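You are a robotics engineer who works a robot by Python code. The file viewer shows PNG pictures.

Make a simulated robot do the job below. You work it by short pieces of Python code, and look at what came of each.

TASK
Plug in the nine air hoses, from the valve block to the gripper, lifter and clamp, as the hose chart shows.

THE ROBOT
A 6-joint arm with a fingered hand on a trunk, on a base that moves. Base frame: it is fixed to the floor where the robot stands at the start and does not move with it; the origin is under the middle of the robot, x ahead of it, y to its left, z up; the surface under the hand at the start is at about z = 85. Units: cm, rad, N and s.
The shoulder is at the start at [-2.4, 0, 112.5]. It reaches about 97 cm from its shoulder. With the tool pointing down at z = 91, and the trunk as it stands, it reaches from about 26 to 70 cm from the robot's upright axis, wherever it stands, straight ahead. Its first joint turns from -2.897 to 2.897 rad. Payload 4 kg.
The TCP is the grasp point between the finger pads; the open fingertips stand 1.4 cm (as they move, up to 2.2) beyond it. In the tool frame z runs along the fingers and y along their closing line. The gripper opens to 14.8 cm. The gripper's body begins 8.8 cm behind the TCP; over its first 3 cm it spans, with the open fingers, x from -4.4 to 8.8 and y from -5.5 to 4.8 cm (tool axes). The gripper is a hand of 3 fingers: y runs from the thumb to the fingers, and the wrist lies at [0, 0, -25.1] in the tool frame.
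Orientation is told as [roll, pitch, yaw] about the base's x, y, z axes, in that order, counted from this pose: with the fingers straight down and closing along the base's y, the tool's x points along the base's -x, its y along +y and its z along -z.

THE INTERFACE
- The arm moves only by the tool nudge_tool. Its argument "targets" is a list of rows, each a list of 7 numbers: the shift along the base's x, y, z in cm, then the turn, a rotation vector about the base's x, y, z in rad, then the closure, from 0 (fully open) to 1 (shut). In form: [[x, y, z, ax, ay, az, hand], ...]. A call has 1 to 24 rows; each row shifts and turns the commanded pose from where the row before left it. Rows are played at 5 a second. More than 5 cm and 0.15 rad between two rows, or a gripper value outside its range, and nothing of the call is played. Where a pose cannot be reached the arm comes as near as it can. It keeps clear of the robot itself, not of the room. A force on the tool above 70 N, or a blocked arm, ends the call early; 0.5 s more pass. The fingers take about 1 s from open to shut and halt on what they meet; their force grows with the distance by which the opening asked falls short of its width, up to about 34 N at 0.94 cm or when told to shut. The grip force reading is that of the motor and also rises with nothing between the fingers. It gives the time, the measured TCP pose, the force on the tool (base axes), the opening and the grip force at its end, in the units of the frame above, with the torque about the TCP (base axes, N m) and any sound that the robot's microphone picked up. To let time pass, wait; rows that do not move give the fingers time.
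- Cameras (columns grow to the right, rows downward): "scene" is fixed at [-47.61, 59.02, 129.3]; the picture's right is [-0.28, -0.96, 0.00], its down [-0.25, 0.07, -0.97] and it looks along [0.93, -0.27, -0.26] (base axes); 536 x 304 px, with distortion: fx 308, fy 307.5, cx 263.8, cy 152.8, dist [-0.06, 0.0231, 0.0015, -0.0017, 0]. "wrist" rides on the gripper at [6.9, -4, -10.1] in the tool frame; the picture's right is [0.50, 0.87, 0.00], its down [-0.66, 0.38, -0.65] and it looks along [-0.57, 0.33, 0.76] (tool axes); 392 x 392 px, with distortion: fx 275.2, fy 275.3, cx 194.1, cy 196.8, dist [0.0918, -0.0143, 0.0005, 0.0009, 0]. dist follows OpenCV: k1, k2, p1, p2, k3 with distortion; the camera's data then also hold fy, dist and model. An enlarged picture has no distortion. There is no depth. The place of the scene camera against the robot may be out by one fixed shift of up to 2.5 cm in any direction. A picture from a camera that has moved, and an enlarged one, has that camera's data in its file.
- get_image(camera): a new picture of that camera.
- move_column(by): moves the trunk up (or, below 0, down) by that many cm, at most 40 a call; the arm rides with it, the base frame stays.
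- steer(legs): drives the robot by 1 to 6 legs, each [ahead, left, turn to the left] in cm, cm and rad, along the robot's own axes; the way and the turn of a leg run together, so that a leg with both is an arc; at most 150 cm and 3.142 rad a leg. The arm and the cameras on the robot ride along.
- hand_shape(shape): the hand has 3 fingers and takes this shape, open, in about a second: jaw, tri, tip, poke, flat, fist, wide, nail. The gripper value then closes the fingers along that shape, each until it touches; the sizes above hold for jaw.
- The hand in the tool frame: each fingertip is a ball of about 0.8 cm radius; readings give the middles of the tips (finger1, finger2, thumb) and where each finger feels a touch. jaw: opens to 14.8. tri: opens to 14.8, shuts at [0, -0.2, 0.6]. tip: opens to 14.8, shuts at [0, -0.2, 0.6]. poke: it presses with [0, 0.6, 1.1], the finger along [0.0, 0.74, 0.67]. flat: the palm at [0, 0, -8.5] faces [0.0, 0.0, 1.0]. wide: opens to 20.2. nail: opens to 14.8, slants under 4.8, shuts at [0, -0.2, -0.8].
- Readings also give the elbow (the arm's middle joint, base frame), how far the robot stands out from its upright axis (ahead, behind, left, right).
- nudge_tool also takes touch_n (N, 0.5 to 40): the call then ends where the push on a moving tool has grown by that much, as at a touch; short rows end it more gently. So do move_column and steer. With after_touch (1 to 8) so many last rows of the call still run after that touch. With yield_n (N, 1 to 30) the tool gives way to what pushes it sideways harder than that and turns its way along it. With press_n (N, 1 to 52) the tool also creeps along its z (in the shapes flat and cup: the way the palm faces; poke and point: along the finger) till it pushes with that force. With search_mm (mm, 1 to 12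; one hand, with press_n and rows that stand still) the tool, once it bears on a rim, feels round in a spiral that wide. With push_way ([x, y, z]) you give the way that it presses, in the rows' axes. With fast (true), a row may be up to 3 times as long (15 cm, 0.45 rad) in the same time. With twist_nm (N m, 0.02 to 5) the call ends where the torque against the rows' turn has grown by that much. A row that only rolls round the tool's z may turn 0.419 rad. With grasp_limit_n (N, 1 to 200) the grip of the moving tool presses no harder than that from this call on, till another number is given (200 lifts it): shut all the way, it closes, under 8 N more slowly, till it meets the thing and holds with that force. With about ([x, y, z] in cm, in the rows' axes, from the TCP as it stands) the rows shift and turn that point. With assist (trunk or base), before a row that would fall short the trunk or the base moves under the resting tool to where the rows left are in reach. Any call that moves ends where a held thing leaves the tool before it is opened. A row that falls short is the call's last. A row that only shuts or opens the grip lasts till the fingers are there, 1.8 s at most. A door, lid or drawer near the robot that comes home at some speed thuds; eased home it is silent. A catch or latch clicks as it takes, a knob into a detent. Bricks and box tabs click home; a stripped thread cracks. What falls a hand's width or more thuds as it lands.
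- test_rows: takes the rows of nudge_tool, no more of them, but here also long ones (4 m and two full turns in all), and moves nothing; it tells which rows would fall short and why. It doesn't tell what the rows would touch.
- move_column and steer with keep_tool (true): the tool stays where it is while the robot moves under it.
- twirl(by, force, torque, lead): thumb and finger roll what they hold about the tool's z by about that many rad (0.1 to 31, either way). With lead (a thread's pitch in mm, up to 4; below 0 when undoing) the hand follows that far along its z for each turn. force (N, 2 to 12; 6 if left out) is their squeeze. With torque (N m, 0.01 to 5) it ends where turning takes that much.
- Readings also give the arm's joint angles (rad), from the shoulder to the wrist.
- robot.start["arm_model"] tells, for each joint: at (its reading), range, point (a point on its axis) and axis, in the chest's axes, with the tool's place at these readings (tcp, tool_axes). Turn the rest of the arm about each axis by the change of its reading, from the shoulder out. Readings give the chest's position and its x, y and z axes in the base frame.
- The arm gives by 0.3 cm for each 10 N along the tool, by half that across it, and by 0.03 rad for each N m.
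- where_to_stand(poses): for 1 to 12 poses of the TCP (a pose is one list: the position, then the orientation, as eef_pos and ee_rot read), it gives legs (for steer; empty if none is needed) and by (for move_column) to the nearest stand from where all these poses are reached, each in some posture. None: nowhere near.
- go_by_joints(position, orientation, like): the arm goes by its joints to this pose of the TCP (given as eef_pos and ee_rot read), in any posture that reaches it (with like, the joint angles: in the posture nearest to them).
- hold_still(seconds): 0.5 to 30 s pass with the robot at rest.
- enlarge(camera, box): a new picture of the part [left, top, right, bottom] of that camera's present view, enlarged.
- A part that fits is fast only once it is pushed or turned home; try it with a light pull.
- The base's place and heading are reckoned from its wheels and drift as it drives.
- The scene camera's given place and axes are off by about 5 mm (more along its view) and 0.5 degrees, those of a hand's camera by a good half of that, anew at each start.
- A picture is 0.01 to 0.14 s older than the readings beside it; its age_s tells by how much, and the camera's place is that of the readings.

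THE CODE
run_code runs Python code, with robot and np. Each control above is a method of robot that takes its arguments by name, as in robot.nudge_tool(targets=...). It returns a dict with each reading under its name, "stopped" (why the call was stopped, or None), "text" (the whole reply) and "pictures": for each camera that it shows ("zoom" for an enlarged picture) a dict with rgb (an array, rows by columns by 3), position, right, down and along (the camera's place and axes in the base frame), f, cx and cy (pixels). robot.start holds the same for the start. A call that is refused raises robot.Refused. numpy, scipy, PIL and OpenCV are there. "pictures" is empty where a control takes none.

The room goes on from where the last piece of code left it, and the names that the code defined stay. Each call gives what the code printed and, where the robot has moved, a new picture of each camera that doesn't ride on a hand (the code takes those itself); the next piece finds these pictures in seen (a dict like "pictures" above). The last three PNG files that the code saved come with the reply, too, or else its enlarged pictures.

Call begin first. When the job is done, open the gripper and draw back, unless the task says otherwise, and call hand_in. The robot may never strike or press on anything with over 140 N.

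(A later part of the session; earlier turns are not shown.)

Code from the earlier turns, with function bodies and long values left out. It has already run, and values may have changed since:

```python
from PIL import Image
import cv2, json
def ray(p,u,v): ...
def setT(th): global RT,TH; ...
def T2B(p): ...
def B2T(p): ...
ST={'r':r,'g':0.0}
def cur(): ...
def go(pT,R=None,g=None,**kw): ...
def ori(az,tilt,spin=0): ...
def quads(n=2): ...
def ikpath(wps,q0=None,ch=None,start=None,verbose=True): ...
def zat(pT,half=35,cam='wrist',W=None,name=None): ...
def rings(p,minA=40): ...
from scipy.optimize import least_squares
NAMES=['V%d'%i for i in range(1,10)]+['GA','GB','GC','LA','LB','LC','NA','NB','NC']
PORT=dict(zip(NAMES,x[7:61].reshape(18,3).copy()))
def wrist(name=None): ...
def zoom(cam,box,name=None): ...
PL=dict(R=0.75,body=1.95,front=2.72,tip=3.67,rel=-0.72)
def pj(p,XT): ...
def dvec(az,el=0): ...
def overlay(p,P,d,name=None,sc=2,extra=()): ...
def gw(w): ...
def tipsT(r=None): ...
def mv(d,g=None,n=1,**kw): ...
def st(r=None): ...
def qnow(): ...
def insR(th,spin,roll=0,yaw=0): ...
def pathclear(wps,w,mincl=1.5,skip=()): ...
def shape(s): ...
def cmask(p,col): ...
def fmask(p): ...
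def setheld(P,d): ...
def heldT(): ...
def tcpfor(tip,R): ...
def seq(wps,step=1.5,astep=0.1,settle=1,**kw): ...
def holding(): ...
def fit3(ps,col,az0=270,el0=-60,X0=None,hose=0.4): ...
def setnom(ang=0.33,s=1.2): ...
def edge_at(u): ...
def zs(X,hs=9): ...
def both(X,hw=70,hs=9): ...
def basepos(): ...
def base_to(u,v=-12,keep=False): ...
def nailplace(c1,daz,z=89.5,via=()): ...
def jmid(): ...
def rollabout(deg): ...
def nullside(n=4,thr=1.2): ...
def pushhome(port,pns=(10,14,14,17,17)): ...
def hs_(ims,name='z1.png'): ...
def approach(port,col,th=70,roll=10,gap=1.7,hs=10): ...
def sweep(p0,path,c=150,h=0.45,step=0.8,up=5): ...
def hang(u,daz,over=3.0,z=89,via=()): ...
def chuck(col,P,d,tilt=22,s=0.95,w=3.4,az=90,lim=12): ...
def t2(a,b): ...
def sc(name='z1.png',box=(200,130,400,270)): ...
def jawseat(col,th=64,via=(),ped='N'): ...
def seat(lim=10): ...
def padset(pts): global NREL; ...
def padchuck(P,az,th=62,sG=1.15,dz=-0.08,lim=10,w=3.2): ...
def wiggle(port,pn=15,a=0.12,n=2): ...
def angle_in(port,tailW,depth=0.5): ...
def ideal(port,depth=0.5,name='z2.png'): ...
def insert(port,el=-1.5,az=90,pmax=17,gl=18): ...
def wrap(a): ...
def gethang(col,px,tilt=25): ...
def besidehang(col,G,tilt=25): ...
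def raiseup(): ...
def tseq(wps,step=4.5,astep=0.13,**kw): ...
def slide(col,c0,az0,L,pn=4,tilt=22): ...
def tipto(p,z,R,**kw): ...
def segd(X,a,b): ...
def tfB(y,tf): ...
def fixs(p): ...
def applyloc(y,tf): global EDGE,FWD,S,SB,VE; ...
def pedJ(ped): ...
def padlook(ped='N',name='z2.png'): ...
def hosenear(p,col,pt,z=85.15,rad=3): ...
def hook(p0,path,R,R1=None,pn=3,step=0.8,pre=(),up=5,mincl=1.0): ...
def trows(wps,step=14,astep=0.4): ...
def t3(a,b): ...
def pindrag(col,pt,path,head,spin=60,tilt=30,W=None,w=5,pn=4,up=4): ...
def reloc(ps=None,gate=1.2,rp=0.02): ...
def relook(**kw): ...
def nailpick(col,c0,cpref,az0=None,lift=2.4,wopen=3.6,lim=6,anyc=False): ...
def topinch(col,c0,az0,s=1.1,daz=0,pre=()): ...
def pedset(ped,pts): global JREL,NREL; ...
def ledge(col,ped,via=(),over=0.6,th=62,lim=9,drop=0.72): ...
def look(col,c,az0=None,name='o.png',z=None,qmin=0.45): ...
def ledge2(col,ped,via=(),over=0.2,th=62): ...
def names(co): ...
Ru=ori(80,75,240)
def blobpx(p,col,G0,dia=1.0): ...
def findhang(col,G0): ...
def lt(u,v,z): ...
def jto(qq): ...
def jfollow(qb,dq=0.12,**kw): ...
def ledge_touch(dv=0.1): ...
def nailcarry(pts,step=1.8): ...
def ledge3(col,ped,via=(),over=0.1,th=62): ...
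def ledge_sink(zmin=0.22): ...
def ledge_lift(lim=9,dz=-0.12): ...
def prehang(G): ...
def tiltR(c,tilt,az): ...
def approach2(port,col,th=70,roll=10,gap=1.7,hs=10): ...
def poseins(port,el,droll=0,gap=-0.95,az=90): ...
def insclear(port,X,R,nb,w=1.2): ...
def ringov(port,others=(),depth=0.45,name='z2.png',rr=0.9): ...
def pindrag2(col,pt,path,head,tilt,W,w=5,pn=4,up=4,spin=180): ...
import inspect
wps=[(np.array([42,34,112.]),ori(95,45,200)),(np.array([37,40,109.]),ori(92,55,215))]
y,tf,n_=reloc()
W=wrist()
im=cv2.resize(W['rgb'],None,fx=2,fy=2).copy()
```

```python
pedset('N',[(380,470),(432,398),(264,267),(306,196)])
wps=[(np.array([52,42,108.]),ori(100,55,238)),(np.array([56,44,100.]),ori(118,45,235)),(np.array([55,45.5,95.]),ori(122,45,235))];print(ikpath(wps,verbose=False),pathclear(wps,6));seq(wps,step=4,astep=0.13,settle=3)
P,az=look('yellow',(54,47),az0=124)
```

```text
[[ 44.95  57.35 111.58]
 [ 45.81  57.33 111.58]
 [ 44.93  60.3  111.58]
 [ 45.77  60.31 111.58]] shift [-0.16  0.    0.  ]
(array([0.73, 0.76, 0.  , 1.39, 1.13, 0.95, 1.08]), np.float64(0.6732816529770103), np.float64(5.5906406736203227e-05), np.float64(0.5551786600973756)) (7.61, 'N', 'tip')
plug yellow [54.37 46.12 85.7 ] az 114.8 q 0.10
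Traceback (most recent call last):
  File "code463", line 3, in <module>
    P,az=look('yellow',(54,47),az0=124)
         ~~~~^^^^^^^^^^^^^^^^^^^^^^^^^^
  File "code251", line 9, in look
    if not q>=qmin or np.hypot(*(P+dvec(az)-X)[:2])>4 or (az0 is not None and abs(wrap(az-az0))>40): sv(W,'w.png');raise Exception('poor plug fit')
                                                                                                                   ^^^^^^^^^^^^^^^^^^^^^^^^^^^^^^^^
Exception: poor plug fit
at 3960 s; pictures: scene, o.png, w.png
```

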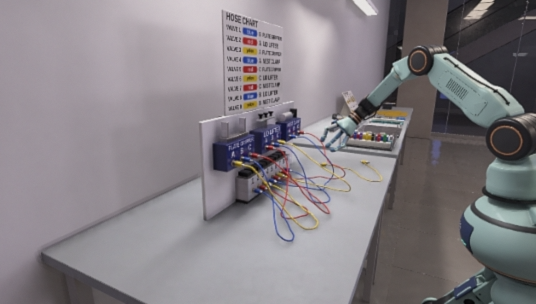

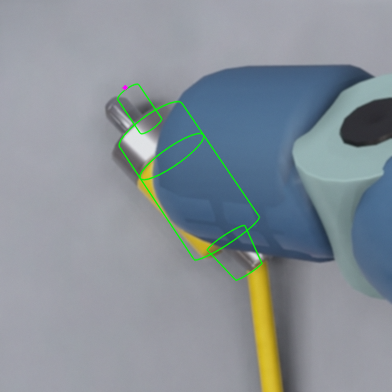

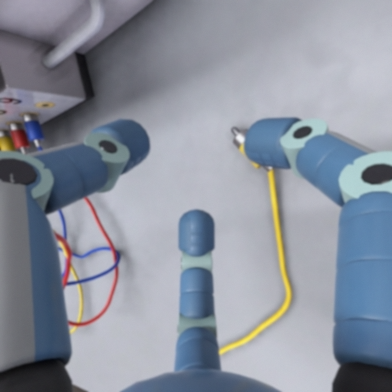

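```python
r=go([57.5,45.5,93.5],ori(122,45,235),settle=3)
P,az=look('yellow',(53.8,47),az0=124)
```

```text
plug yellow [54.57 46.18 85.7 ] az 116.6 q 0.85
at 3960 s; pictures: scene, o.png
```

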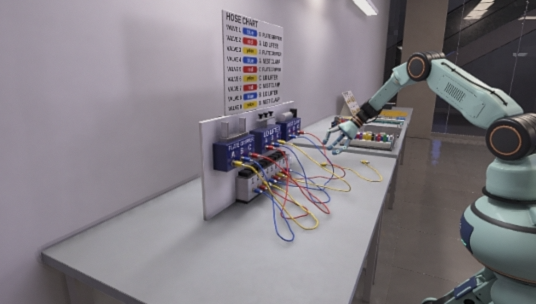

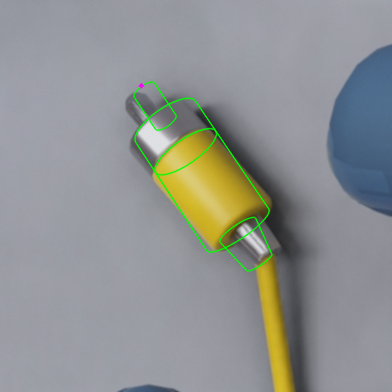

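```python
topinch('yellow',(P+dvec(az))[:2],120,s=0.85,daz=2);print(ST['ss'])
```

```text
(array([0.74, 0.92, 0.  , 1.4 , 1.44, 1.03, 0.86]), np.float64(0.9371564380290254), np.float64(6.476054073363077e-06), np.float64(1.0033907412639056))
plug yellow [54.38 46.16 85.65] az 116.6 q 0.85
STOPPED stopped in row 5: the force on the tool changed by as much as was asked; the commanded pose now lies on the row's line, as far along as the tool got
touch z [85.81 85.73 88.67] [[2.23, 1.87, 1.13], [-2.33, 1.74, 1.12], None]
tips z [85.94 85.98 88.15] [[1.94, 1.53, 1.08], [-1.9, 1.47, 1.08], None]
T [53.9  46.74 86.66] F [-0.23  0.08  0.38] w 2.01 ff 2.9 tips [[1.4, 0.7, 0.4], [-1.42, 0.7, 0.42], [-0.04, -1.34, 0.4]] touch [[0.83, 0.77, 0.46], [-0.68, 0.65, 0.53], None] | None []
tips z [85.85 85.85 87.56] s 0.6922377931885
T [53.81 46.73 88.03] F [-0.01  0.5   0.1 ] w 2.0 ff 3.4 tips [[1.58, 0.82, 0.5], [-1.39, 0.69, 0.51], [-0.04, -1.34, 0.4]] touch [[0.84, 0.79, 0.52], [-0.7, 0.68, 0.46], None] | None []
tips z [87.07 87.17]
0.6922377931885
at 3978 s; pictures: scene, z1.png
```

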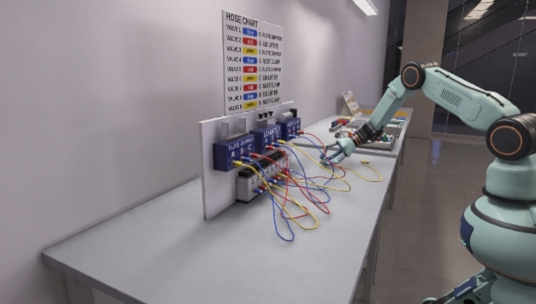

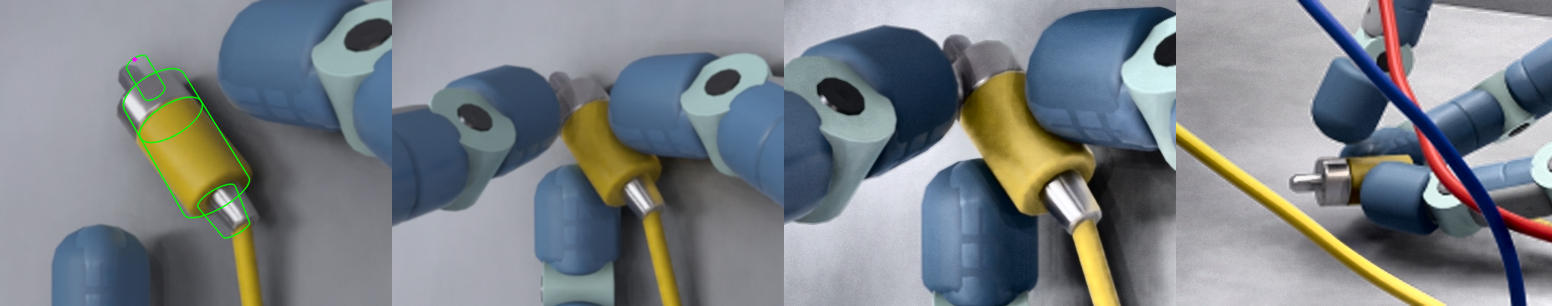

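```python
r=mv([0,0,0],n=3,grasp_limit_n=4.5);r=mv([0,0,0],n=3,grasp_limit_n=6);st()
wps=[(np.array([54,45,96.]),ori(115,58,240)),(np.array([52,46,106.]),ori(103,60,240)),(np.array([48,49,114.]),ori(90,62,240))]
print(ikpath(wps,verbose=False),pathclear(wps,2));r=seq(wps,step=2,astep=0.1,settle=2);st();print(holding())
if holding():
    ledge3('yellow','N');hs_(ST['ims'],'z2.png')
```

```text
T [53.81 46.73 87.99] F [0.33 0.3  0.09] w 1.88 ff 5.7 tips [[1.41, 0.56, 0.43], [-1.29, 0.47, 0.32], [-0.02, -1.07, 0.38]] touch [[0.75, 0.62, 0.33], [-0.73, 0.46, 0.5], None] | None []
(array([0.53, 0.28, 0.  , 1.81, 1.83, 0.48, 1.1 ]), np.float64(0.7501163323612405), np.float64(1.2423988760852173e-05), np.float64(0.484828361875781)) (6.34, 'N', 'tip')
T [ 47.87  48.89 113.73] F [-0.08  0.02  0.03] w 1.85 ff 6.1 tips [[1.41, 0.56, 0.43], [-1.29, 0.47, 0.32], [-0.02, -1.07, 0.38]] touch [[0.83, 0.57, 0.42], [-0.72, 0.48, 0.49], None] | None []
True
T [ 45.55  57.75 113.96] F [0.51 0.37 0.2 ] w 1.85 ff 6.3 tips [[1.41, 0.56, 0.43], [-1.29, 0.47, 0.32], [-0.02, -1.07, 0.38]] touch [[0.81, 0.59, 0.38], [-0.76, 0.5, 0.49], None] | None []
tips-M [[ 1.38  0.17  1.8 ]
 [-1.32  0.11  1.92]
 [-0.06  0.88  3.26]]
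at 3988 s; pictures: scene, z2.png
```

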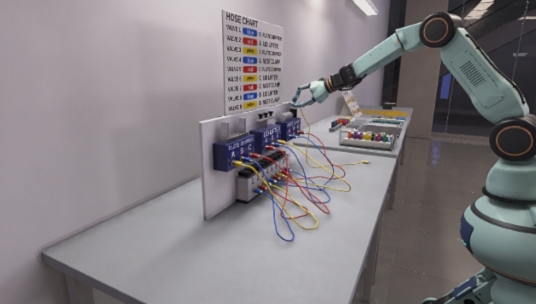

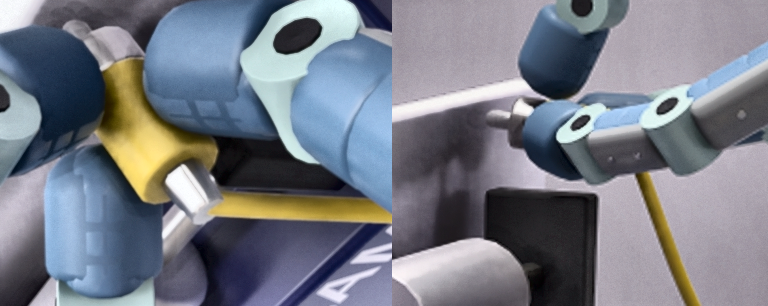

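```python
ledge_touch(0.0)
```

```text
[-0.07  0.01  1.58] Fz -0.1 1.85
[-0.01  0.11  1.52] Fz -0.5 1.84
[ 0.03 -0.03  1.46] Fz -0.3 1.84
[0.02 0.07 1.17] Fz -0.2 1.84
[-0.1  -0.11  1.15] Fz -0.3 1.84
[-0.    0.05  0.88] Fz 0.3 1.84
[0.07 0.05 0.96] Fz 0.1 1.84
[-0.1   0.04  0.86] Fz 2.3 1.77
T [ 45.22  57.85 112.92] F [0.3  0.52 2.29] w 1.77 ff 6.2 tips [[1.41, 0.37, 0.35], [-1.32, 0.36, 0.31], [-0.02, -1.07, 0.38]] touch [[0.8, 0.38, 0.4], [-0.78, 0.45, 0.41], None] | None []
at 3996 s; pictures: scene, z2.png
```

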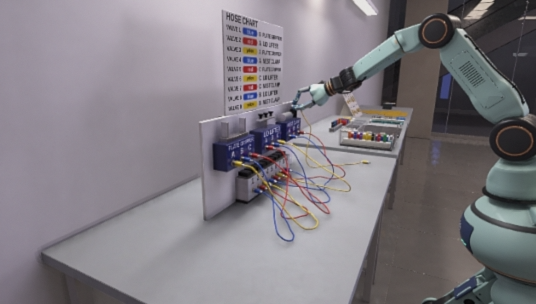

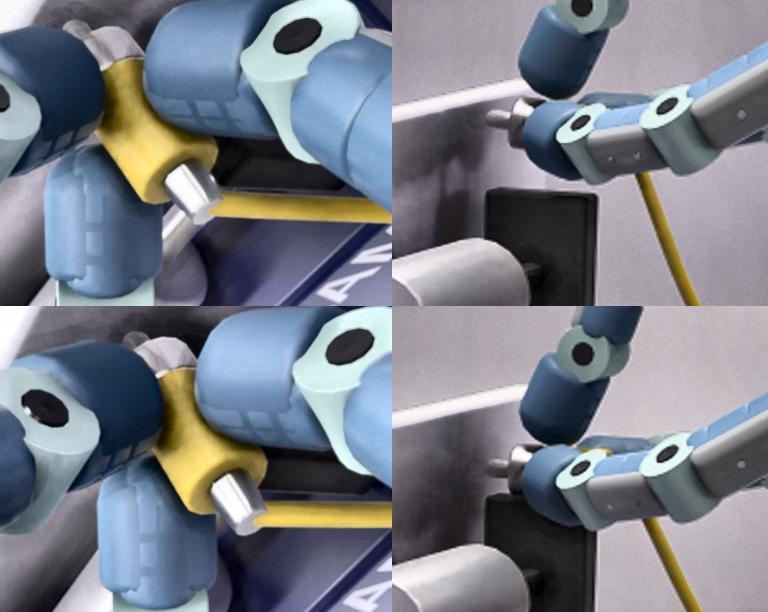

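```python
ledge_sink()
```

```text
T [ 45.23  57.81 112.68] F [-0.03  0.08  1.25] w 1.85 ff 2.9 tips [[1.36, 0.64, 0.54], [-1.28, 0.48, 0.54], [0.06, -1.42, 0.51]] touch [[0.8, 0.48, 0.39], [-0.72, 0.37, 0.36], None] | None []
[[ 1.23  0.05  0.29]
 [-1.41  0.13  0.42]
 [-0.08  0.99  2.12]] [-0.03  0.08  1.25]
[-0.09  0.06  0.1 ] F [0.43 0.3  0.56] 1.8 [[1.34, 0.74, 0.6], [-1.23, 0.62, 0.48], [0.06, -1.42, 0.51]] [True, True, True]
at 3998 s; pictures: scene, z2.png
```

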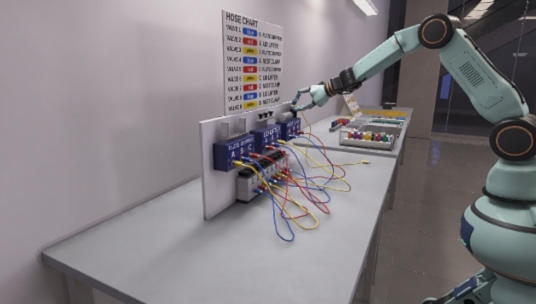

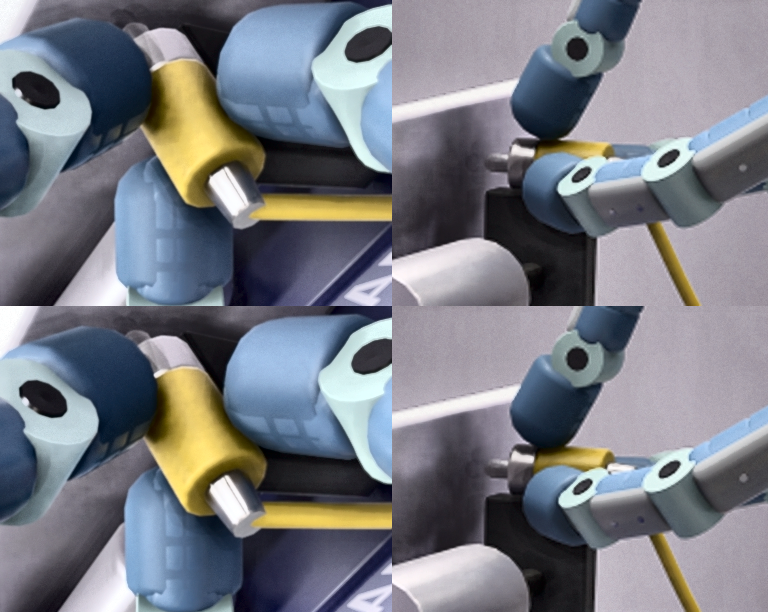

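```python
M=ST['M'];J=ST['J']
def gapinfo(r): 
    f=np.array(r['fingertips']);print('gap %.2f'%(f[0,0]-f[1,0]),'tips-M',(tipsT()-M)[:,2],'F',B2T(r.get('mean force',[0,0,0])),r['gripper_width'],[t is not None for t in r['touch']] if r.get('touch') else None)
r=mv([0,0,0],n=3,g=1.0);gapinfo(r)
r=mv([0,0,0],n=3,grasp_limit_n=5);gapinfo(r)
r=mv([0,0,0.15],n=3,grasp_limit_n=9);r=mv([0,0,0],n=2);gapinfo(r);st()
hs_([both(J+[0,0,0.9],hw=66,hs=6)],'z2.png')
```

```text
gap 2.57 tips-M [0.01 0.16 1.96] F [-0.1   0.32  1.55] 1.8 [True, True, True]
gap 2.42 tips-M [0.13 0.16 1.96] F [-0.16  0.46  1.37] 1.81 [True, True, True]
gap 2.48 tips-M [0.25 0.25 1.98] F [ 0.16 -0.15  0.09] 1.64 [True, True, True]
T [ 45.17  57.97 112.61] F [ 0.16 -0.15  0.09] w 1.64 ff 9.2 tips [[1.34, 0.63, 0.49], [-1.14, 0.61, 0.5], [0.03, -1.35, 0.52]] touch [[0.82, 0.51, 0.4], [-0.56, 0.38, 0.37], [-0.01, -0.75, 0.69]] | None []
at 4001 s; pictures: scene, z2.png
```

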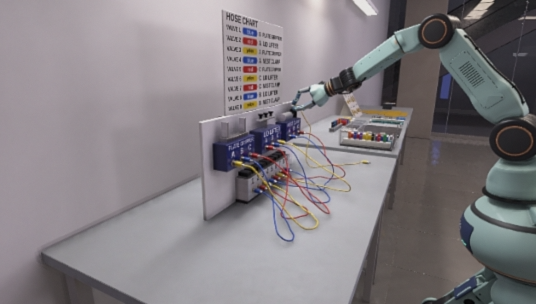

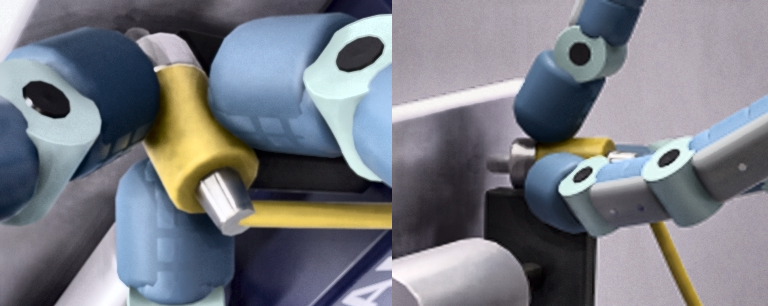

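```python
for k in range(3):
    r=mv([0,0,0.15],n=1);r=mv([0,0,0],n=3);gapinfo(r)
    if not holding() or any(t is None for t in r['touch']): break
st();hs_([both(J+[0,0,0.9],hw=66,hs=6)],'z2.png')
```

```text
gap 2.48 tips-M [0.57 0.57 2.3 ] F [0.1  0.02 0.29] 1.62 [True, True, True]
gap 2.38 tips-M [0.64 0.7  2.34] F [-0.08 -0.09  0.47] 1.68 [True, True, True]
gap 2.38 tips-M [0.76 0.82 2.46] F [ 0.33  0.17 -0.02] 1.68 [True, True, True]
T [ 45.41  57.83 113.18] F [ 0.33  0.17 -0.02] w 1.68 ff 8.5 tips [[1.24, 0.7, 0.48], [-1.14, 0.61, 0.5], [-0.01, -1.21, 0.44]] touch [[0.64, 0.48, 0.35], [-0.62, 0.39, 0.42], [0.08, -0.61, 0.64]] | None []
at 4005 s; pictures: scene, z2.png
```

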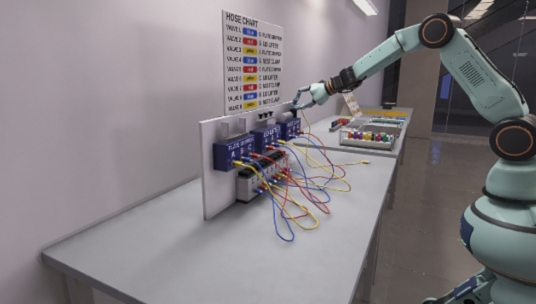

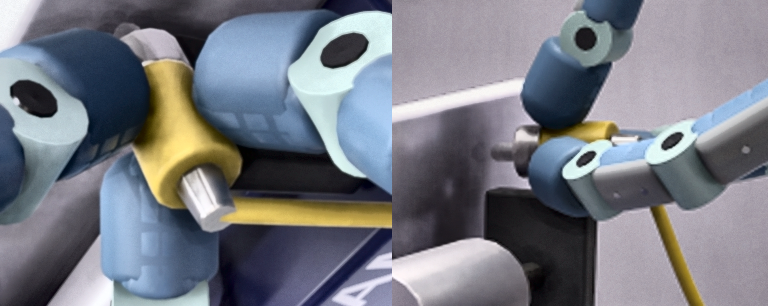

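```python
setnom(0.33,1.0);r=mv([0,-0.3,0.6],n=2);r=mv([0,-1.0,0.8],n=3);r=mv([0,-5,1.2],n=4);r=mv([2,-6,0.5],n=4);r=mv([0,0,0],n=3);st()
Z=zat(B2T(cur()[0]),66);Z2=zs(B2T(cur()[0]),10);P0,d0=heldT()
P,d,qs=fit3([Z,Z2],'yellow',az0=90,el0=-8,X0=P0+d0);print((tipsT()-P)@d,cur()[1].T@T2B(d))
hs_([overlay(Z,P,d,sc=1),overlay(Z2,P,d,sc=1)],'z2.png');sc('z1.png',[260,80,410,210])
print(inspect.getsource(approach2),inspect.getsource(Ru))
```

```text
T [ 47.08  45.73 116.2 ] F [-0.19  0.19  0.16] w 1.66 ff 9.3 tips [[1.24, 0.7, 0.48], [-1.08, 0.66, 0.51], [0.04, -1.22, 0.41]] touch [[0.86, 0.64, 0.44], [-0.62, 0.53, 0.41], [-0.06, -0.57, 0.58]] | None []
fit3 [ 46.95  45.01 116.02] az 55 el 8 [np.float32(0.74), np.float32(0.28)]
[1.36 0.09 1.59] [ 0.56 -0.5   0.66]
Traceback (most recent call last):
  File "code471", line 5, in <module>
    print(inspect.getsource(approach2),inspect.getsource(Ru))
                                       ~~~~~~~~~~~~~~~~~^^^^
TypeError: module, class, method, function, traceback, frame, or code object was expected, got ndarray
at 4010 s; pictures: scene, z2.png, z1.png
```

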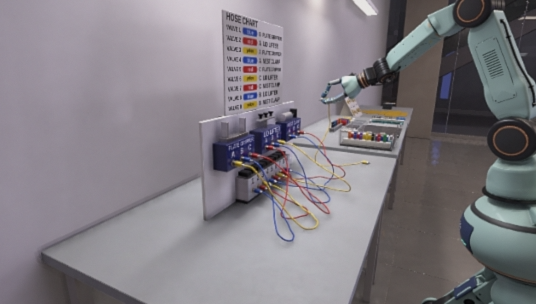

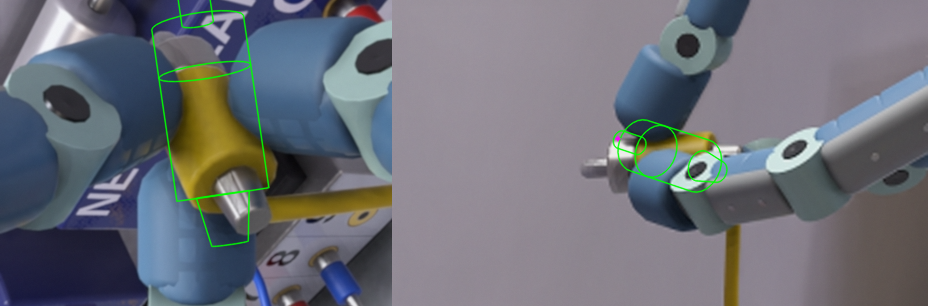

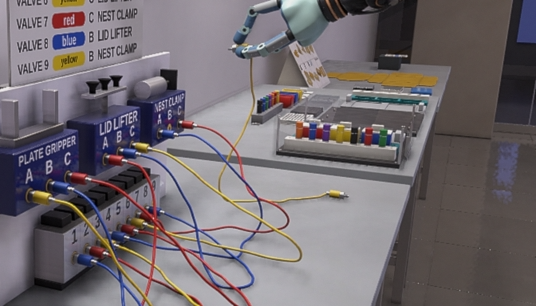

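```python
def manfit(Z,Z2,tw,lw,ts,ls):
    P0,d0=heldT();tp=tipsT()
    def mk(y):
        d=d0+np.array([y[3],0,y[4]]);d/=np.linalg.norm(d);return P0+y[:3],d
    def f(y):
        P,d=mk(y);e=tp-P;ds=np.linalg.norm(e-np.outer(e@d,d),axis=1)
        return np.r_[(pj(Z,P+d*(PL['tip']-0.1))[0]-tw)/3,(pj(Z,P+d*PL['rel'])[0]-lw)/3,(pj(Z2,P+d*PL['tip'])[0]-ts+y[5:7])/2,(pj(Z2,P+d*PL['rel'])[0]-ls+y[5:7])/2,(ds[0]-ds[1])/0.1,(ds.mean()-1.3)/0.15,y[5:7]/15]
    s=least_squares(f,np.zeros(7));P,d=mk(s.x);print(s.fun,'az %.1f el %.1f'%(np.degrees(np.arctan2(d[1],d[0])),np.degrees(np.arcsin(d[2]))),'s',(tp-P)@d,'tool d',cur()[1].T@T2B(d));return P,d
P,d=manfit(Z,Z2,(160,38),(252,216),(190,168),(348,152));setheld(P,d)
hs_([overlay(Z,P,d,sc=1),overlay(Z2,P,d,sc=1)],'z2.png')
W=wrist();Image.fromarray(cv2.resize(W['rgb'],None,fx=2,fy=2)).save('z1.png')
```

```text
[ 1.4   1.8  -2.05 -0.29  0.83 -1.57 -1.22  1.79 -1.72  0.21  2.93 -1.66] az 88.8 el -5.9 s [-0.15 -0.15  0.48] tool d [ 0.02 -0.38  0.93]
at 4010 s; pictures: z2.png, z1.png
```

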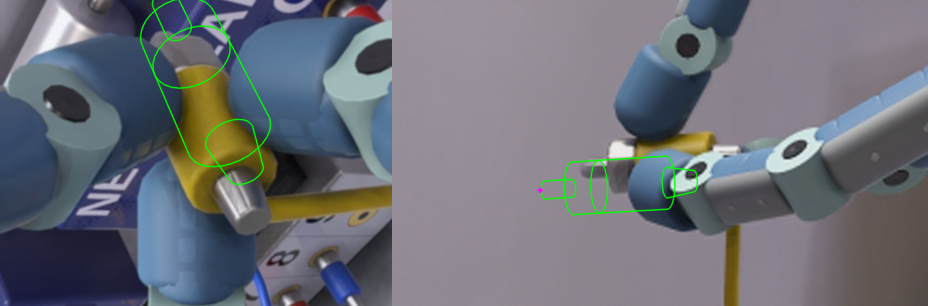

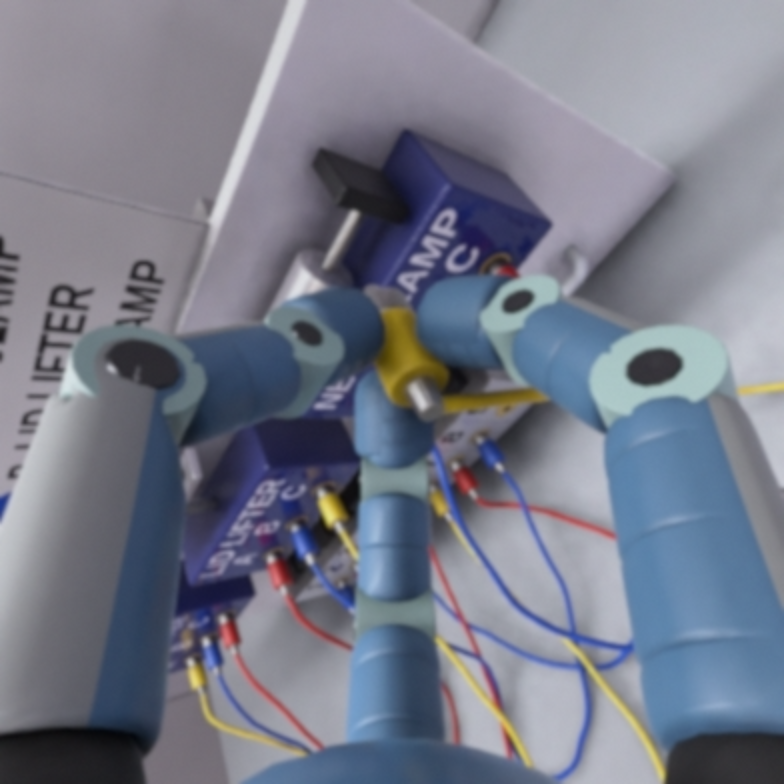

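```python
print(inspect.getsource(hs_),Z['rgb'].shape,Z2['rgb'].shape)
setnom(0.33,1.0)
P,d=manfit(Z,Z2,(160,38+43),(252,216+43),(190,168),(348,152));setheld(P,d)
hs_([overlay(Z,P,d,sc=1),overlay(Z2,P,d,sc=1)],'z2.png')
```

```text
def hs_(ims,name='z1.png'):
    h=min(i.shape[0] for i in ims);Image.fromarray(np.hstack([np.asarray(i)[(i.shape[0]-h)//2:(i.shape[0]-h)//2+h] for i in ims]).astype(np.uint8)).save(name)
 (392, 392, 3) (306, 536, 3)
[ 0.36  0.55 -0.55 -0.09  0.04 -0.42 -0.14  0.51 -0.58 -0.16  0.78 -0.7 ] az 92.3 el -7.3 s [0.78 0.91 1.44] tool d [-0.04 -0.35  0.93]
at 4010 s; pictures: z2.png
```

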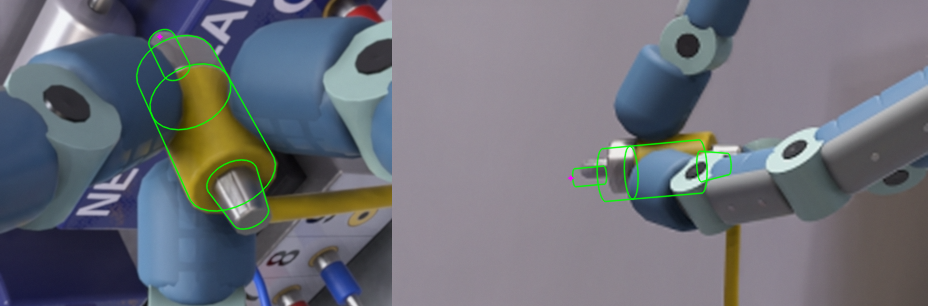

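```python
Rk=cur()[1]
for dr in (-30,-20,-10,0,10,20,30,40):
    X,R=poseins('V9',-2,dr);print(dr,insclear('V9',X,R,['V8','V7']),B2T(R[:,2]))
wps=[(np.array([51,38,116.]),ori(90,64,240)),(np.array([49,29,111.]),ori(90,66,240))];print(ikpath(wps,verbose=False),pathclear(wps,2));seq(wps,step=2,astep=0.1,settle=1);st()
base_to(14,-19,keep=True);st();print(qnow());sc('z1.png',[250,90,410,220])
```

```text
-30 table 0.86 pip | V8 0.80 dip | V7 3.82 pip [ 0.21  0.92 -0.32]
-20 table 1.48 pip | V8 0.37 dip | V7 3.32 pip [ 0.16  0.92 -0.35]
-10 table 2.16 pip | V8 -0.03 dip | V7 2.94 pip [ 0.1   0.92 -0.37]
0 table 2.82 dip | V8 -0.35 dip | V7 2.72 pip [ 0.04  0.92 -0.39]
10 table 2.29 pip | V8 -0.50 dip | V7 2.70 pip [-0.02  0.92 -0.39]
20 table 1.71 pip | V8 -0.43 dip | V7 2.88 pip [-0.09  0.92 -0.38]
30 table 1.18 pip | V8 -0.16 dip | V7 3.14 dip [-0.14  0.92 -0.36]
40 table 0.72 pip | V8 0.21 dip | V7 3.38 dip [-0.2   0.92 -0.33]
(array([0.88, 0.03, 0.  , 2.4 , 1.98, 0.9 , 0.67]), np.float64(0.16836736055082602), np.float64(3.775917379324414e-05), np.float64(0.5610276338745435)) (11.63, 'N', 'tip')
T [ 49.35  28.69 111.08] F [ 0.   0.  -0.2] w 1.66 ff 9.2 tips [[1.23, 0.75, 0.43], [-1.15, 0.71, 0.35], [0.04, -1.22, 0.41]] touch [[0.84, 0.56, 0.45], [-0.6, 0.51, 0.44], [0.01, -0.53, 0.65]] | None []
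base [ 14.05 -18.99] 0.937 None
T [ 49.32  28.96 110.98] F [ 0.35  0.53 -0.7 ] w 1.6 ff 9.2 tips [[1.23, 0.67, 0.46], [-1.02, 0.7, 0.53], [0.04, -1.22, 0.41]] touch [[0.71, 0.57, 0.42], [-0.62, 0.52, 0.36], [0.0, -0.66, 0.56]] | None []
[0.97 0.32 0.   1.98 1.8  0.92 0.86]
at 4016 s; pictures: scene, z1.png
```

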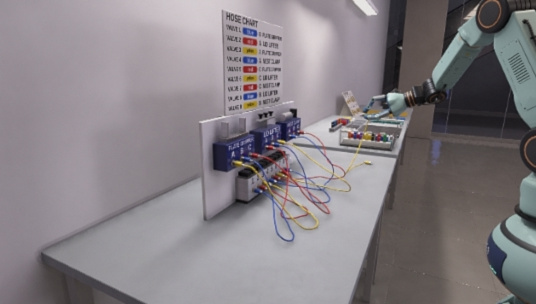

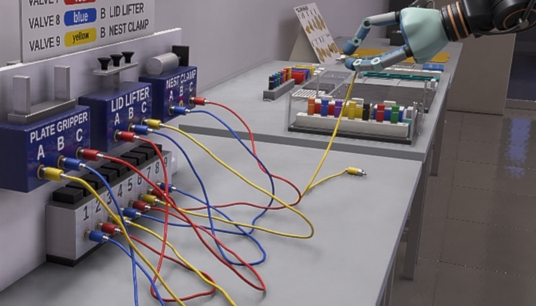

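```python
sc('z1.png',[315,160,375,200]);W=wrist();Image.fromarray(cv2.resize(W['rgb'],None,fx=2,fy=2)).save('z2.png')
```

```text
at 4018 s; pictures: z1.png, z2.png
```

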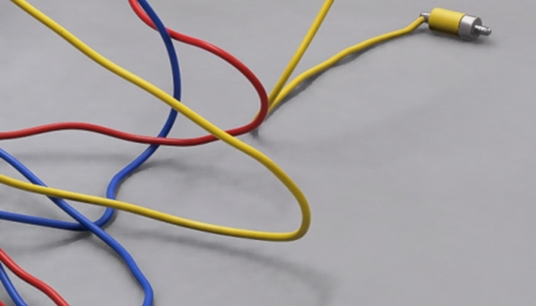

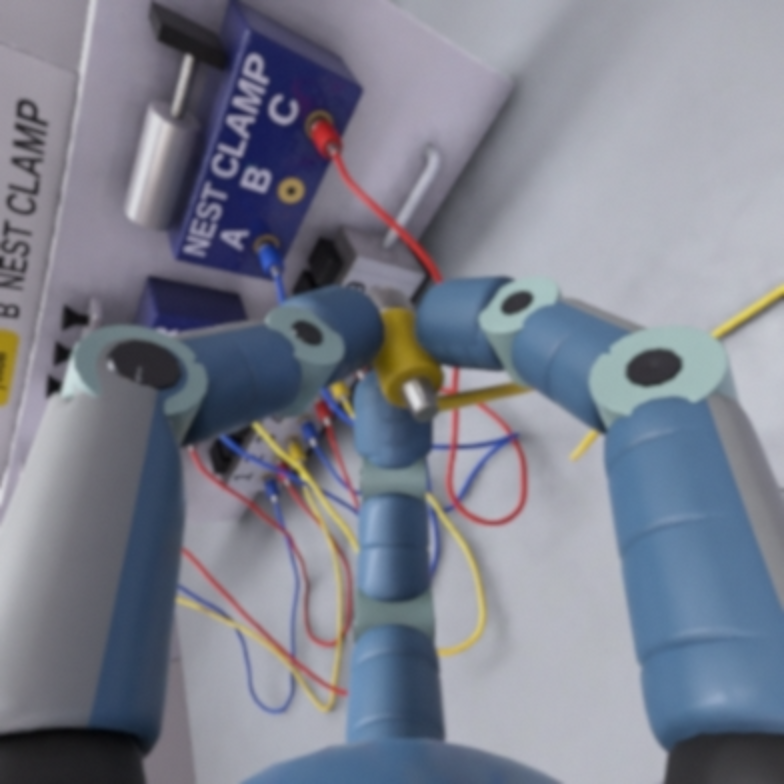

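```python
VW=[quads(2)]
X9,R9=poseins('V9',-2,0)
wps=[(np.array([41,28,107.]),ori(90,66,240))];print(pathclear(wps,2));seq(wps,step=2,astep=0.1,settle=3);VW.append(quads(2));W1=wrist()
wps=[(np.array([33,28,104.]),ori(90,67,228))];print(pathclear(wps,2));seq(wps,step=2,astep=0.1,settle=3);VW.append(quads(2));W2=wrist();st()
ZS=zoom('scene',[280,120,370,210])
Image.fromarray(np.hstack([cv2.resize(w['rgb'],None,fx=2,fy=2) for w in (W1,W2)])).save('z2.png');Image.fromarray(cv2.resize(ZS['rgb'],None,fx=2,fy=2)).save('z1.png')
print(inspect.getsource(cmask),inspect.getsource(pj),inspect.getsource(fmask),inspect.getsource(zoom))
```

```text
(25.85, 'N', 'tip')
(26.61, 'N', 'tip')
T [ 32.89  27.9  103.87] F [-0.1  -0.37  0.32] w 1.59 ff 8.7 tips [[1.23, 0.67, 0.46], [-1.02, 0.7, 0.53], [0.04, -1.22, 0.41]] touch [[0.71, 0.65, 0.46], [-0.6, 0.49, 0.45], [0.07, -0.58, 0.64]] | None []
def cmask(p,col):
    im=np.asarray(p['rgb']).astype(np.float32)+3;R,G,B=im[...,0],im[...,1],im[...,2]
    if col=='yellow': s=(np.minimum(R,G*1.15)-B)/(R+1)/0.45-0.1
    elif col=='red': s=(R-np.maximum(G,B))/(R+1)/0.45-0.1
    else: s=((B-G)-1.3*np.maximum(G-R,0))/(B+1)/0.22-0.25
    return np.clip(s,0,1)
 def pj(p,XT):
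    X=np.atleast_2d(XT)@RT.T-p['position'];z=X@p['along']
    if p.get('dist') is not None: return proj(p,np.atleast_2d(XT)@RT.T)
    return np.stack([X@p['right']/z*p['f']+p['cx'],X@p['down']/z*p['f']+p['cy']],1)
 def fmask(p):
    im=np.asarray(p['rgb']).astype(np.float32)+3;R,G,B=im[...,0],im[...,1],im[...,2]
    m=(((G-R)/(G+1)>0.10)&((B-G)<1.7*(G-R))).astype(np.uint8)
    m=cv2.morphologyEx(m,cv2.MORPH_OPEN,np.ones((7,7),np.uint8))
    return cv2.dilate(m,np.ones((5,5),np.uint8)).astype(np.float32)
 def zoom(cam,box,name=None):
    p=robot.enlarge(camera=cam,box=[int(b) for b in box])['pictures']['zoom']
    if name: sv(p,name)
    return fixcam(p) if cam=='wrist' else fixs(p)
at 4025 s; pictures: scene, z2.png, z1.png
```

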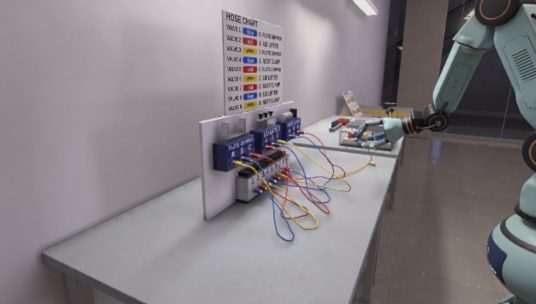

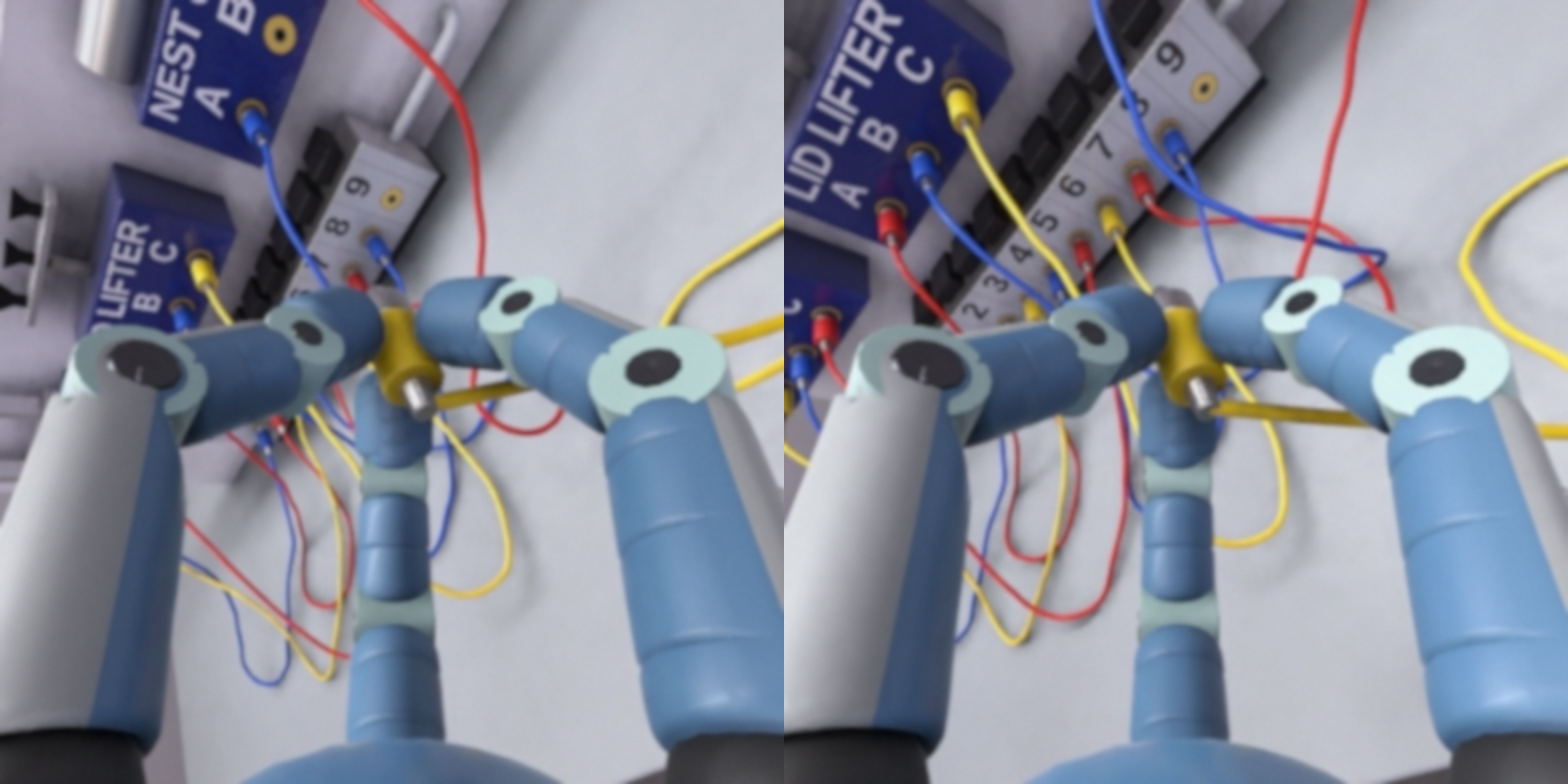

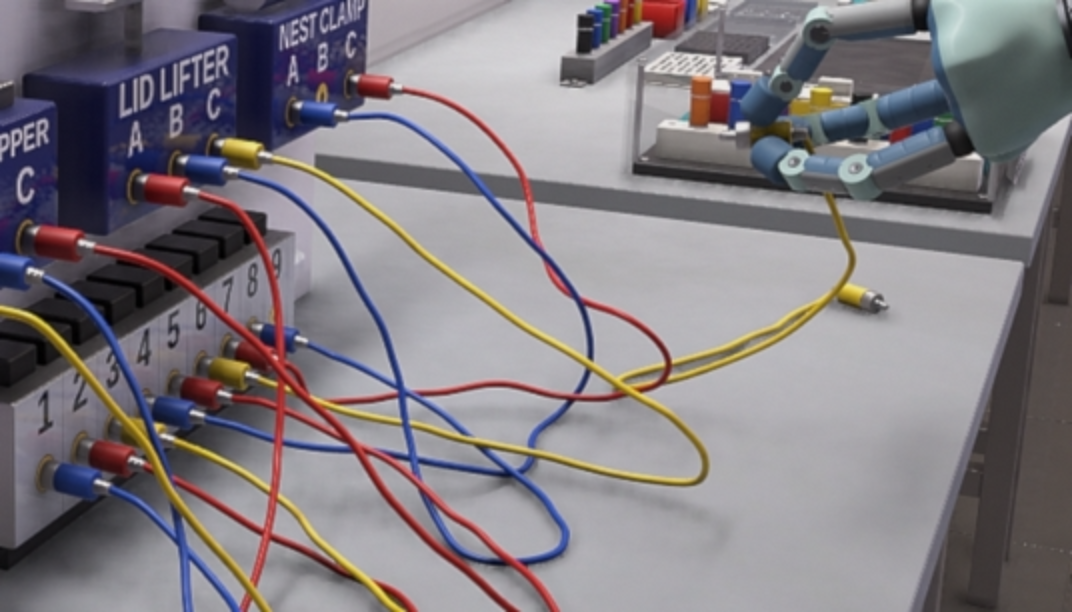

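```python
def curve3(pa,ptsa,pb,ptsb):
    # ptsa: polyline in pa (query points); ptsb: polyline in pb
    B=np.array(ptsb,float);Bd=np.vstack([np.linspace(B[i],B[i+1],20) for i in range(len(B)-1)])
    out=[]
    for u,v in ptsa:
        o,dd=ray(pa,u,v);t=np.linspace(8,150,1500);X=B2T((o+np.outer(t,dd)).T).T if False else (o+np.outer(t,dd))@RT
        X=X[(X[:,2]>84.5)&(X[:,2]<104)&(X[:,1]<57)&(X[:,1]>20)&(X[:,0]<50)&(X[:,0]>15)]
        q=pj(pb,X);D=np.linalg.norm(q[:,None]-Bd[None],axis=2).min(1)
        loc=[i for i in range(1,len(D)-1) if D[i]<=D[i-1] and D[i]<=D[i+1] and D[i]<4]
        c=[]
        for i in loc:
            if not c or np.linalg.norm(X[i]-c[-1])>1.2: c.append(X[i])
        print((u,v),[list(np.round(x,1)) for x in np.array(c).tolist()] and np.round(c,1).tolist())
s2=lambda L:[(a/2,b/2) for a,b in L];w2=lambda L:[((a-784)/2,b/2) for a,b in L]
print('blue4');curve3(W2,w2([(1100,10),(1120,80),(1150,150),(1200,200),(1260,227),(1330,243),(1380,254),(1350,283)]),ZS,s2([(350,116),(400,120),(450,155),(520,225),(570,285),(592,335),(585,385),(540,432),(530,465),(500,471)]))
print('red7a');curve3(W2,w2([(1362,5),(1345,100),(1320,190),(1303,270)]),ZS,s2([(405,90),(450,103),(505,150),(530,200),(537,245),(560,288),(620,315),(660,345),(668,370)]))
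print('red7b');curve3(W2,w2([(1165,217),(1230,221),(1300,220),(1350,240),(1385,285)]),ZS,s2([(290,370),(320,402),(420,394),(495,383),(560,396),(620,395),(660,382),(668,365)]))
print('red tip');curve3(W1,s2([(478,400),(495,428),(525,434),(558,415)]),ZS,s2([(560,288),(620,315),(660,345),(668,370),(660,382),(620,395)]))
```

```text
blue4
(158.0, 5.0) [[33.8, 47.6, 101.2]]
(168.0, 40.0) [[32.8, 45.1, 100.0]]
(183.0, 75.0) [[32.0, 42.6, 98.3]]
(208.0, 100.0) [[32.3, 40.4, 96.2]]
(238.0, 113.5) [[33.4, 38.8, 93.9]]
(273.0, 121.5) [[35.0, 37.8, 91.0]]
(298.0, 127.0) [[36.1, 37.9, 87.5], [36.0, 38.7, 86.5], [35.9, 39.4, 85.4]]
(283.0, 141.5) [[34.2, 37.5, 87.7], [34.0, 38.2, 86.7], [33.9, 38.9, 85.6]]
red7a
(289.0, 2.5) [[41.3, 43.0, 94.8]]
(280.5, 50.0) [[39.0, 41.5, 93.3]]
(268.0, 95.0) [[36.1, 39.4, 92.4]]
(259.5, 135.0) [[33.7, 36.5, 92.4]]
red7b
(190.5, 108.5) [[26.2, 51.8, 87.8]]
(223.0, 110.5) [[29.8, 48.2, 86.5]]
(258.0, 110.0) [[33.6, 43.9, 86.8]]
(283.0, 120.0) [[35.2, 40.6, 86.4]]
(300.5, 142.5) [[35.4, 36.8, 86.7]]
red tip
(239.0, 200.0) [[32.9, 35.2, 92.3]]
(247.5, 214.0) [[32.4, 33.7, 91.6]]
(262.5, 217.0) [[33.0, 32.9, 90.2], [32.1, 33.7, 88.7]]
(279.0, 207.5) [[34.5, 33.1, 88.8]]
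at 4025 s; pictures: none, as the robot has not moved
```

```python
R9=insR(67,240,-22)
tips=[(38.5,36,101.5),(38,44,97.5),(37.3,49,95),(36,52,92),(34,53.3,90),(33.3,54.8,89.1)]
wps=[(tcpfor(np.array(t,float),R9),R9) for t in tips];print(ikpath(wps,verbose=True),pathclear(wps,2,mincl=0.5))
seq([(tcpfor(np.array([39,33,104.]),R9),R9)],step=2,astep=0.08,settle=3);st()
y,tf,n_=reloc()
W=wrist();im=cv2.resize(W['rgb'],None,fx=2,fy=2).copy()
for n in NAMES:
    p=pj(W,tf(y*[1,1,0,1],PORT[n]))[0]*2;cv2.circle(im,(int(p[0]),int(p[1])),3,(0,255,0),1)
Image.fromarray(im).save('z1.png')
```

```text
q [ 0.61  0.38  0.    2.26  2.6   0.9  -0.13] margin 0.20 err 0.000 minq6 0.90 elbow [ 23.6   -2.48 141.52] wrist [ 34.66   9.89 110.96]
  q [ 0.5   0.57  0.    2.03  2.72  0.83 -0.16] margin 0.14 err 0.000 minq6 0.83 elbow [ 24.48   3.08 136.9 ] wrist [ 34.16  17.89 106.96]
  q [ 0.44  0.68  0.    1.86  2.78  0.77 -0.18] margin 0.08 err 0.000 minq6 0.77 elbow [ 24.45   6.16 133.58] wrist [ 33.46  22.89 104.46]
  q [ 0.39  0.78  0.    1.76  2.85  0.75 -0.21] margin 0.01 err 0.000 minq6 0.75 elbow [ 24.11   8.53 130.5 ] wrist [ 32.16  25.89 101.46]
  q [ 0.34  0.83  0.    1.72  2.92  0.76 -0.26] margin -0.06 err 0.000 minq6 0.75 elbow [ 23.21   9.85 128.79] wrist [30.16 27.19 99.47]
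  q [ 0.32  0.86  0.    1.66  2.94  0.74 -0.27] margin -0.08 err 0.000 minq6 0.74 elbow [ 22.83  10.64 127.53] wrist [29.46 28.69 98.57]
Traceback (most recent call last):
  File "code478", line 3, in <module>
    wps=[(tcpfor(np.array(t,float),R9),R9) for t in tips];print(ikpath(wps,verbose=True),pathclear(wps,2,mincl=0.5))
                                                                                         ~~~~~~~~~^^^^^^^^^^^^^^^^^
  File "code45", line 11, in pathclear
    if worst[0]<mincl or mm<0.03 or me>0.01: raise Exception('path: %s margin %.2f err %.3f q %s'%(worst,mm,me,q))
                                             ^^^^^^^^^^^^^^^^^^^^^^^^^^^^^^^^^^^^^^^^^^^^^^^^^^^^^^^^^^^^^^^^^^^^^
Exception: path: (2.68, 'valve', 'tip') margin -0.08 err 0.000 q [ 0.32  0.86  0.    1.66  2.94  0.74 -0.27]
at 4025 s; pictures: none, as the robot has not moved
```

```python
base_to(3,-16,keep=True);st();print(qnow())
wps=[(tcpfor(np.array(t,float),R9),R9) for t in tips];print(ikpath(wps,verbose=True),pathclear(wps,2,mincl=0.5))
seq([(tcpfor(np.array([39,33,104.]),R9),R9)],step=2,astep=0.08,settle=3);st()
y,tf,n_=reloc()
W=wrist();im=cv2.resize(W['rgb'],None,fx=2,fy=2).copy()
for n in NAMES:
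    p=pj(W,tf(y*[1,1,0,1],PORT[n]))[0]*2;cv2.circle(im,(int(p[0]),int(p[1])),3,(0,255,0),1)
Image.fromarray(im).save('z1.png')
```

```text
base [  3.3  -15.92] 0.948 None
T [ 32.41  28.18 103.83] F [-0.28 -0.61 -0.1 ] w 1.58 ff 9.0 tips [[1.23, 0.67, 0.46], [-1.13, 0.65, 0.55], [0.04, -1.22, 0.41]] touch [[0.71, 0.53, 0.38], [-0.64, 0.54, 0.46], [-0.03, -0.61, 0.65]] | None []
[0.95 0.35 0.   2.25 2.03 1.02 0.29]
  q [0.88 0.48 0.   2.1  2.26 0.94 0.05] margin 0.37 err 0.000 minq6 0.94 elbow [ 18.35  -0.39 139.9 ] wrist [ 34.66   9.89 110.96]
  q [0.74 0.64 0.   1.9  2.4  0.86 0.02] margin 0.37 err 0.000 minq6 0.86 elbow [ 19.33   4.59 135.46] wrist [ 34.16  17.89 106.96]
  q [0.67 0.74 0.   1.75 2.47 0.8  0.01] margin 0.37 err 0.000 minq6 0.80 elbow [ 19.37   7.52 132.28] wrist [ 33.46  22.89 104.46]
  q [ 0.61  0.83  0.    1.67  2.54  0.78 -0.03] margin 0.32 err 0.000 minq6 0.78 elbow [ 19.18   9.75 129.39] wrist [ 32.16  25.89 101.46]
  q [ 0.56  0.87  0.    1.65  2.61  0.78 -0.08] margin 0.25 err 0.000 minq6 0.78 elbow [ 18.42  11.06 127.93] wrist [30.16 27.19 99.46]
  q [ 0.54  0.9   0.    1.6   2.64  0.76 -0.08] margin 0.22 err 0.000 minq6 0.76 elbow [ 18.05  11.87 126.78] wrist [29.46 28.69 98.56]
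(array([ 0.54,  0.9 ,  0.  ,  1.6 ,  2.64,  0.76, -0.08]), np.float64(0.2226627666816161), np.float64(1.1618022762196663e-05), np.float64(0.7589313249833015)) (2.68, 'valve', 'tip')
T [ 39.04  29.8  104.38] F [ 0.27 -0.04  0.31] w 1.58 ff 8.3 tips [[1.23, 0.67, 0.46], [-1.13, 0.65, 0.55], [0.04, -1.22, 0.41]] touch [[0.79, 0.55, 0.35], [-0.55, 0.55, 0.43], [0.04, -0.64, 0.6]] | None []
reloc ['V9'] of 1 shift [-0.03 -0.28 -0.  ] rot deg 0.03 rms 0.00
at 4030 s; pictures: scene, z1.png
```

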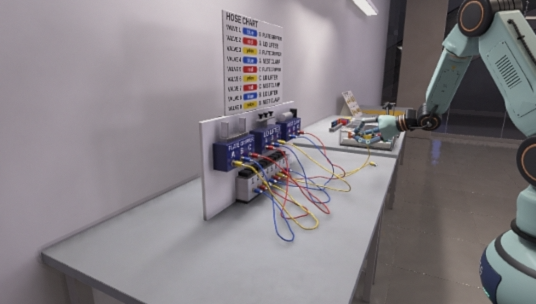

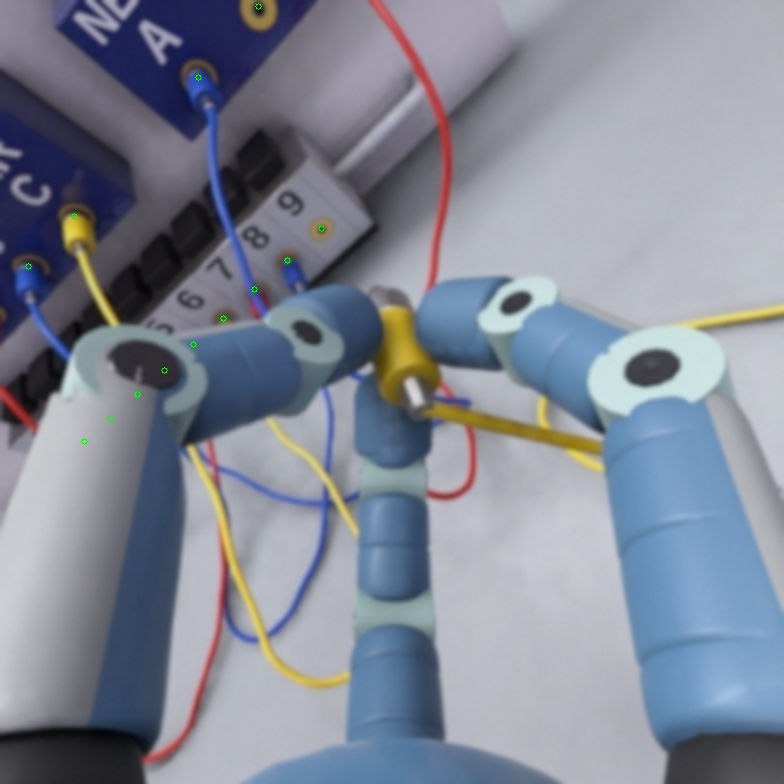

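```python
wps=[(tcpfor(np.array(t,float),R9),R9) for t in tips[:3]];r=seq(wps,step=1.2,astep=0.08,settle=2);st()
W=wrist();Image.fromarray(cv2.resize(W['rgb'],None,fx=2,fy=2)).save('z2.png');ZS=zoom('scene',[280,120,370,210]);Image.fromarray(cv2.resize(ZS['rgb'],None,fx=2,fy=2)).save('z1.png')
```

```text
T [36.97 46.08 95.29] F [ 0.17 -0.18 -0.19] w 1.61 ff 9.1 tips [[1.27, 0.55, 0.41], [-1.22, 0.51, 0.35], [0.04, -1.22, 0.41]] touch [[0.68, 0.46, 0.45], [-0.63, 0.34, 0.45], [0.1, -0.7, 0.43]] | None []
at 4034 s; pictures: scene, z2.png, z1.png
```

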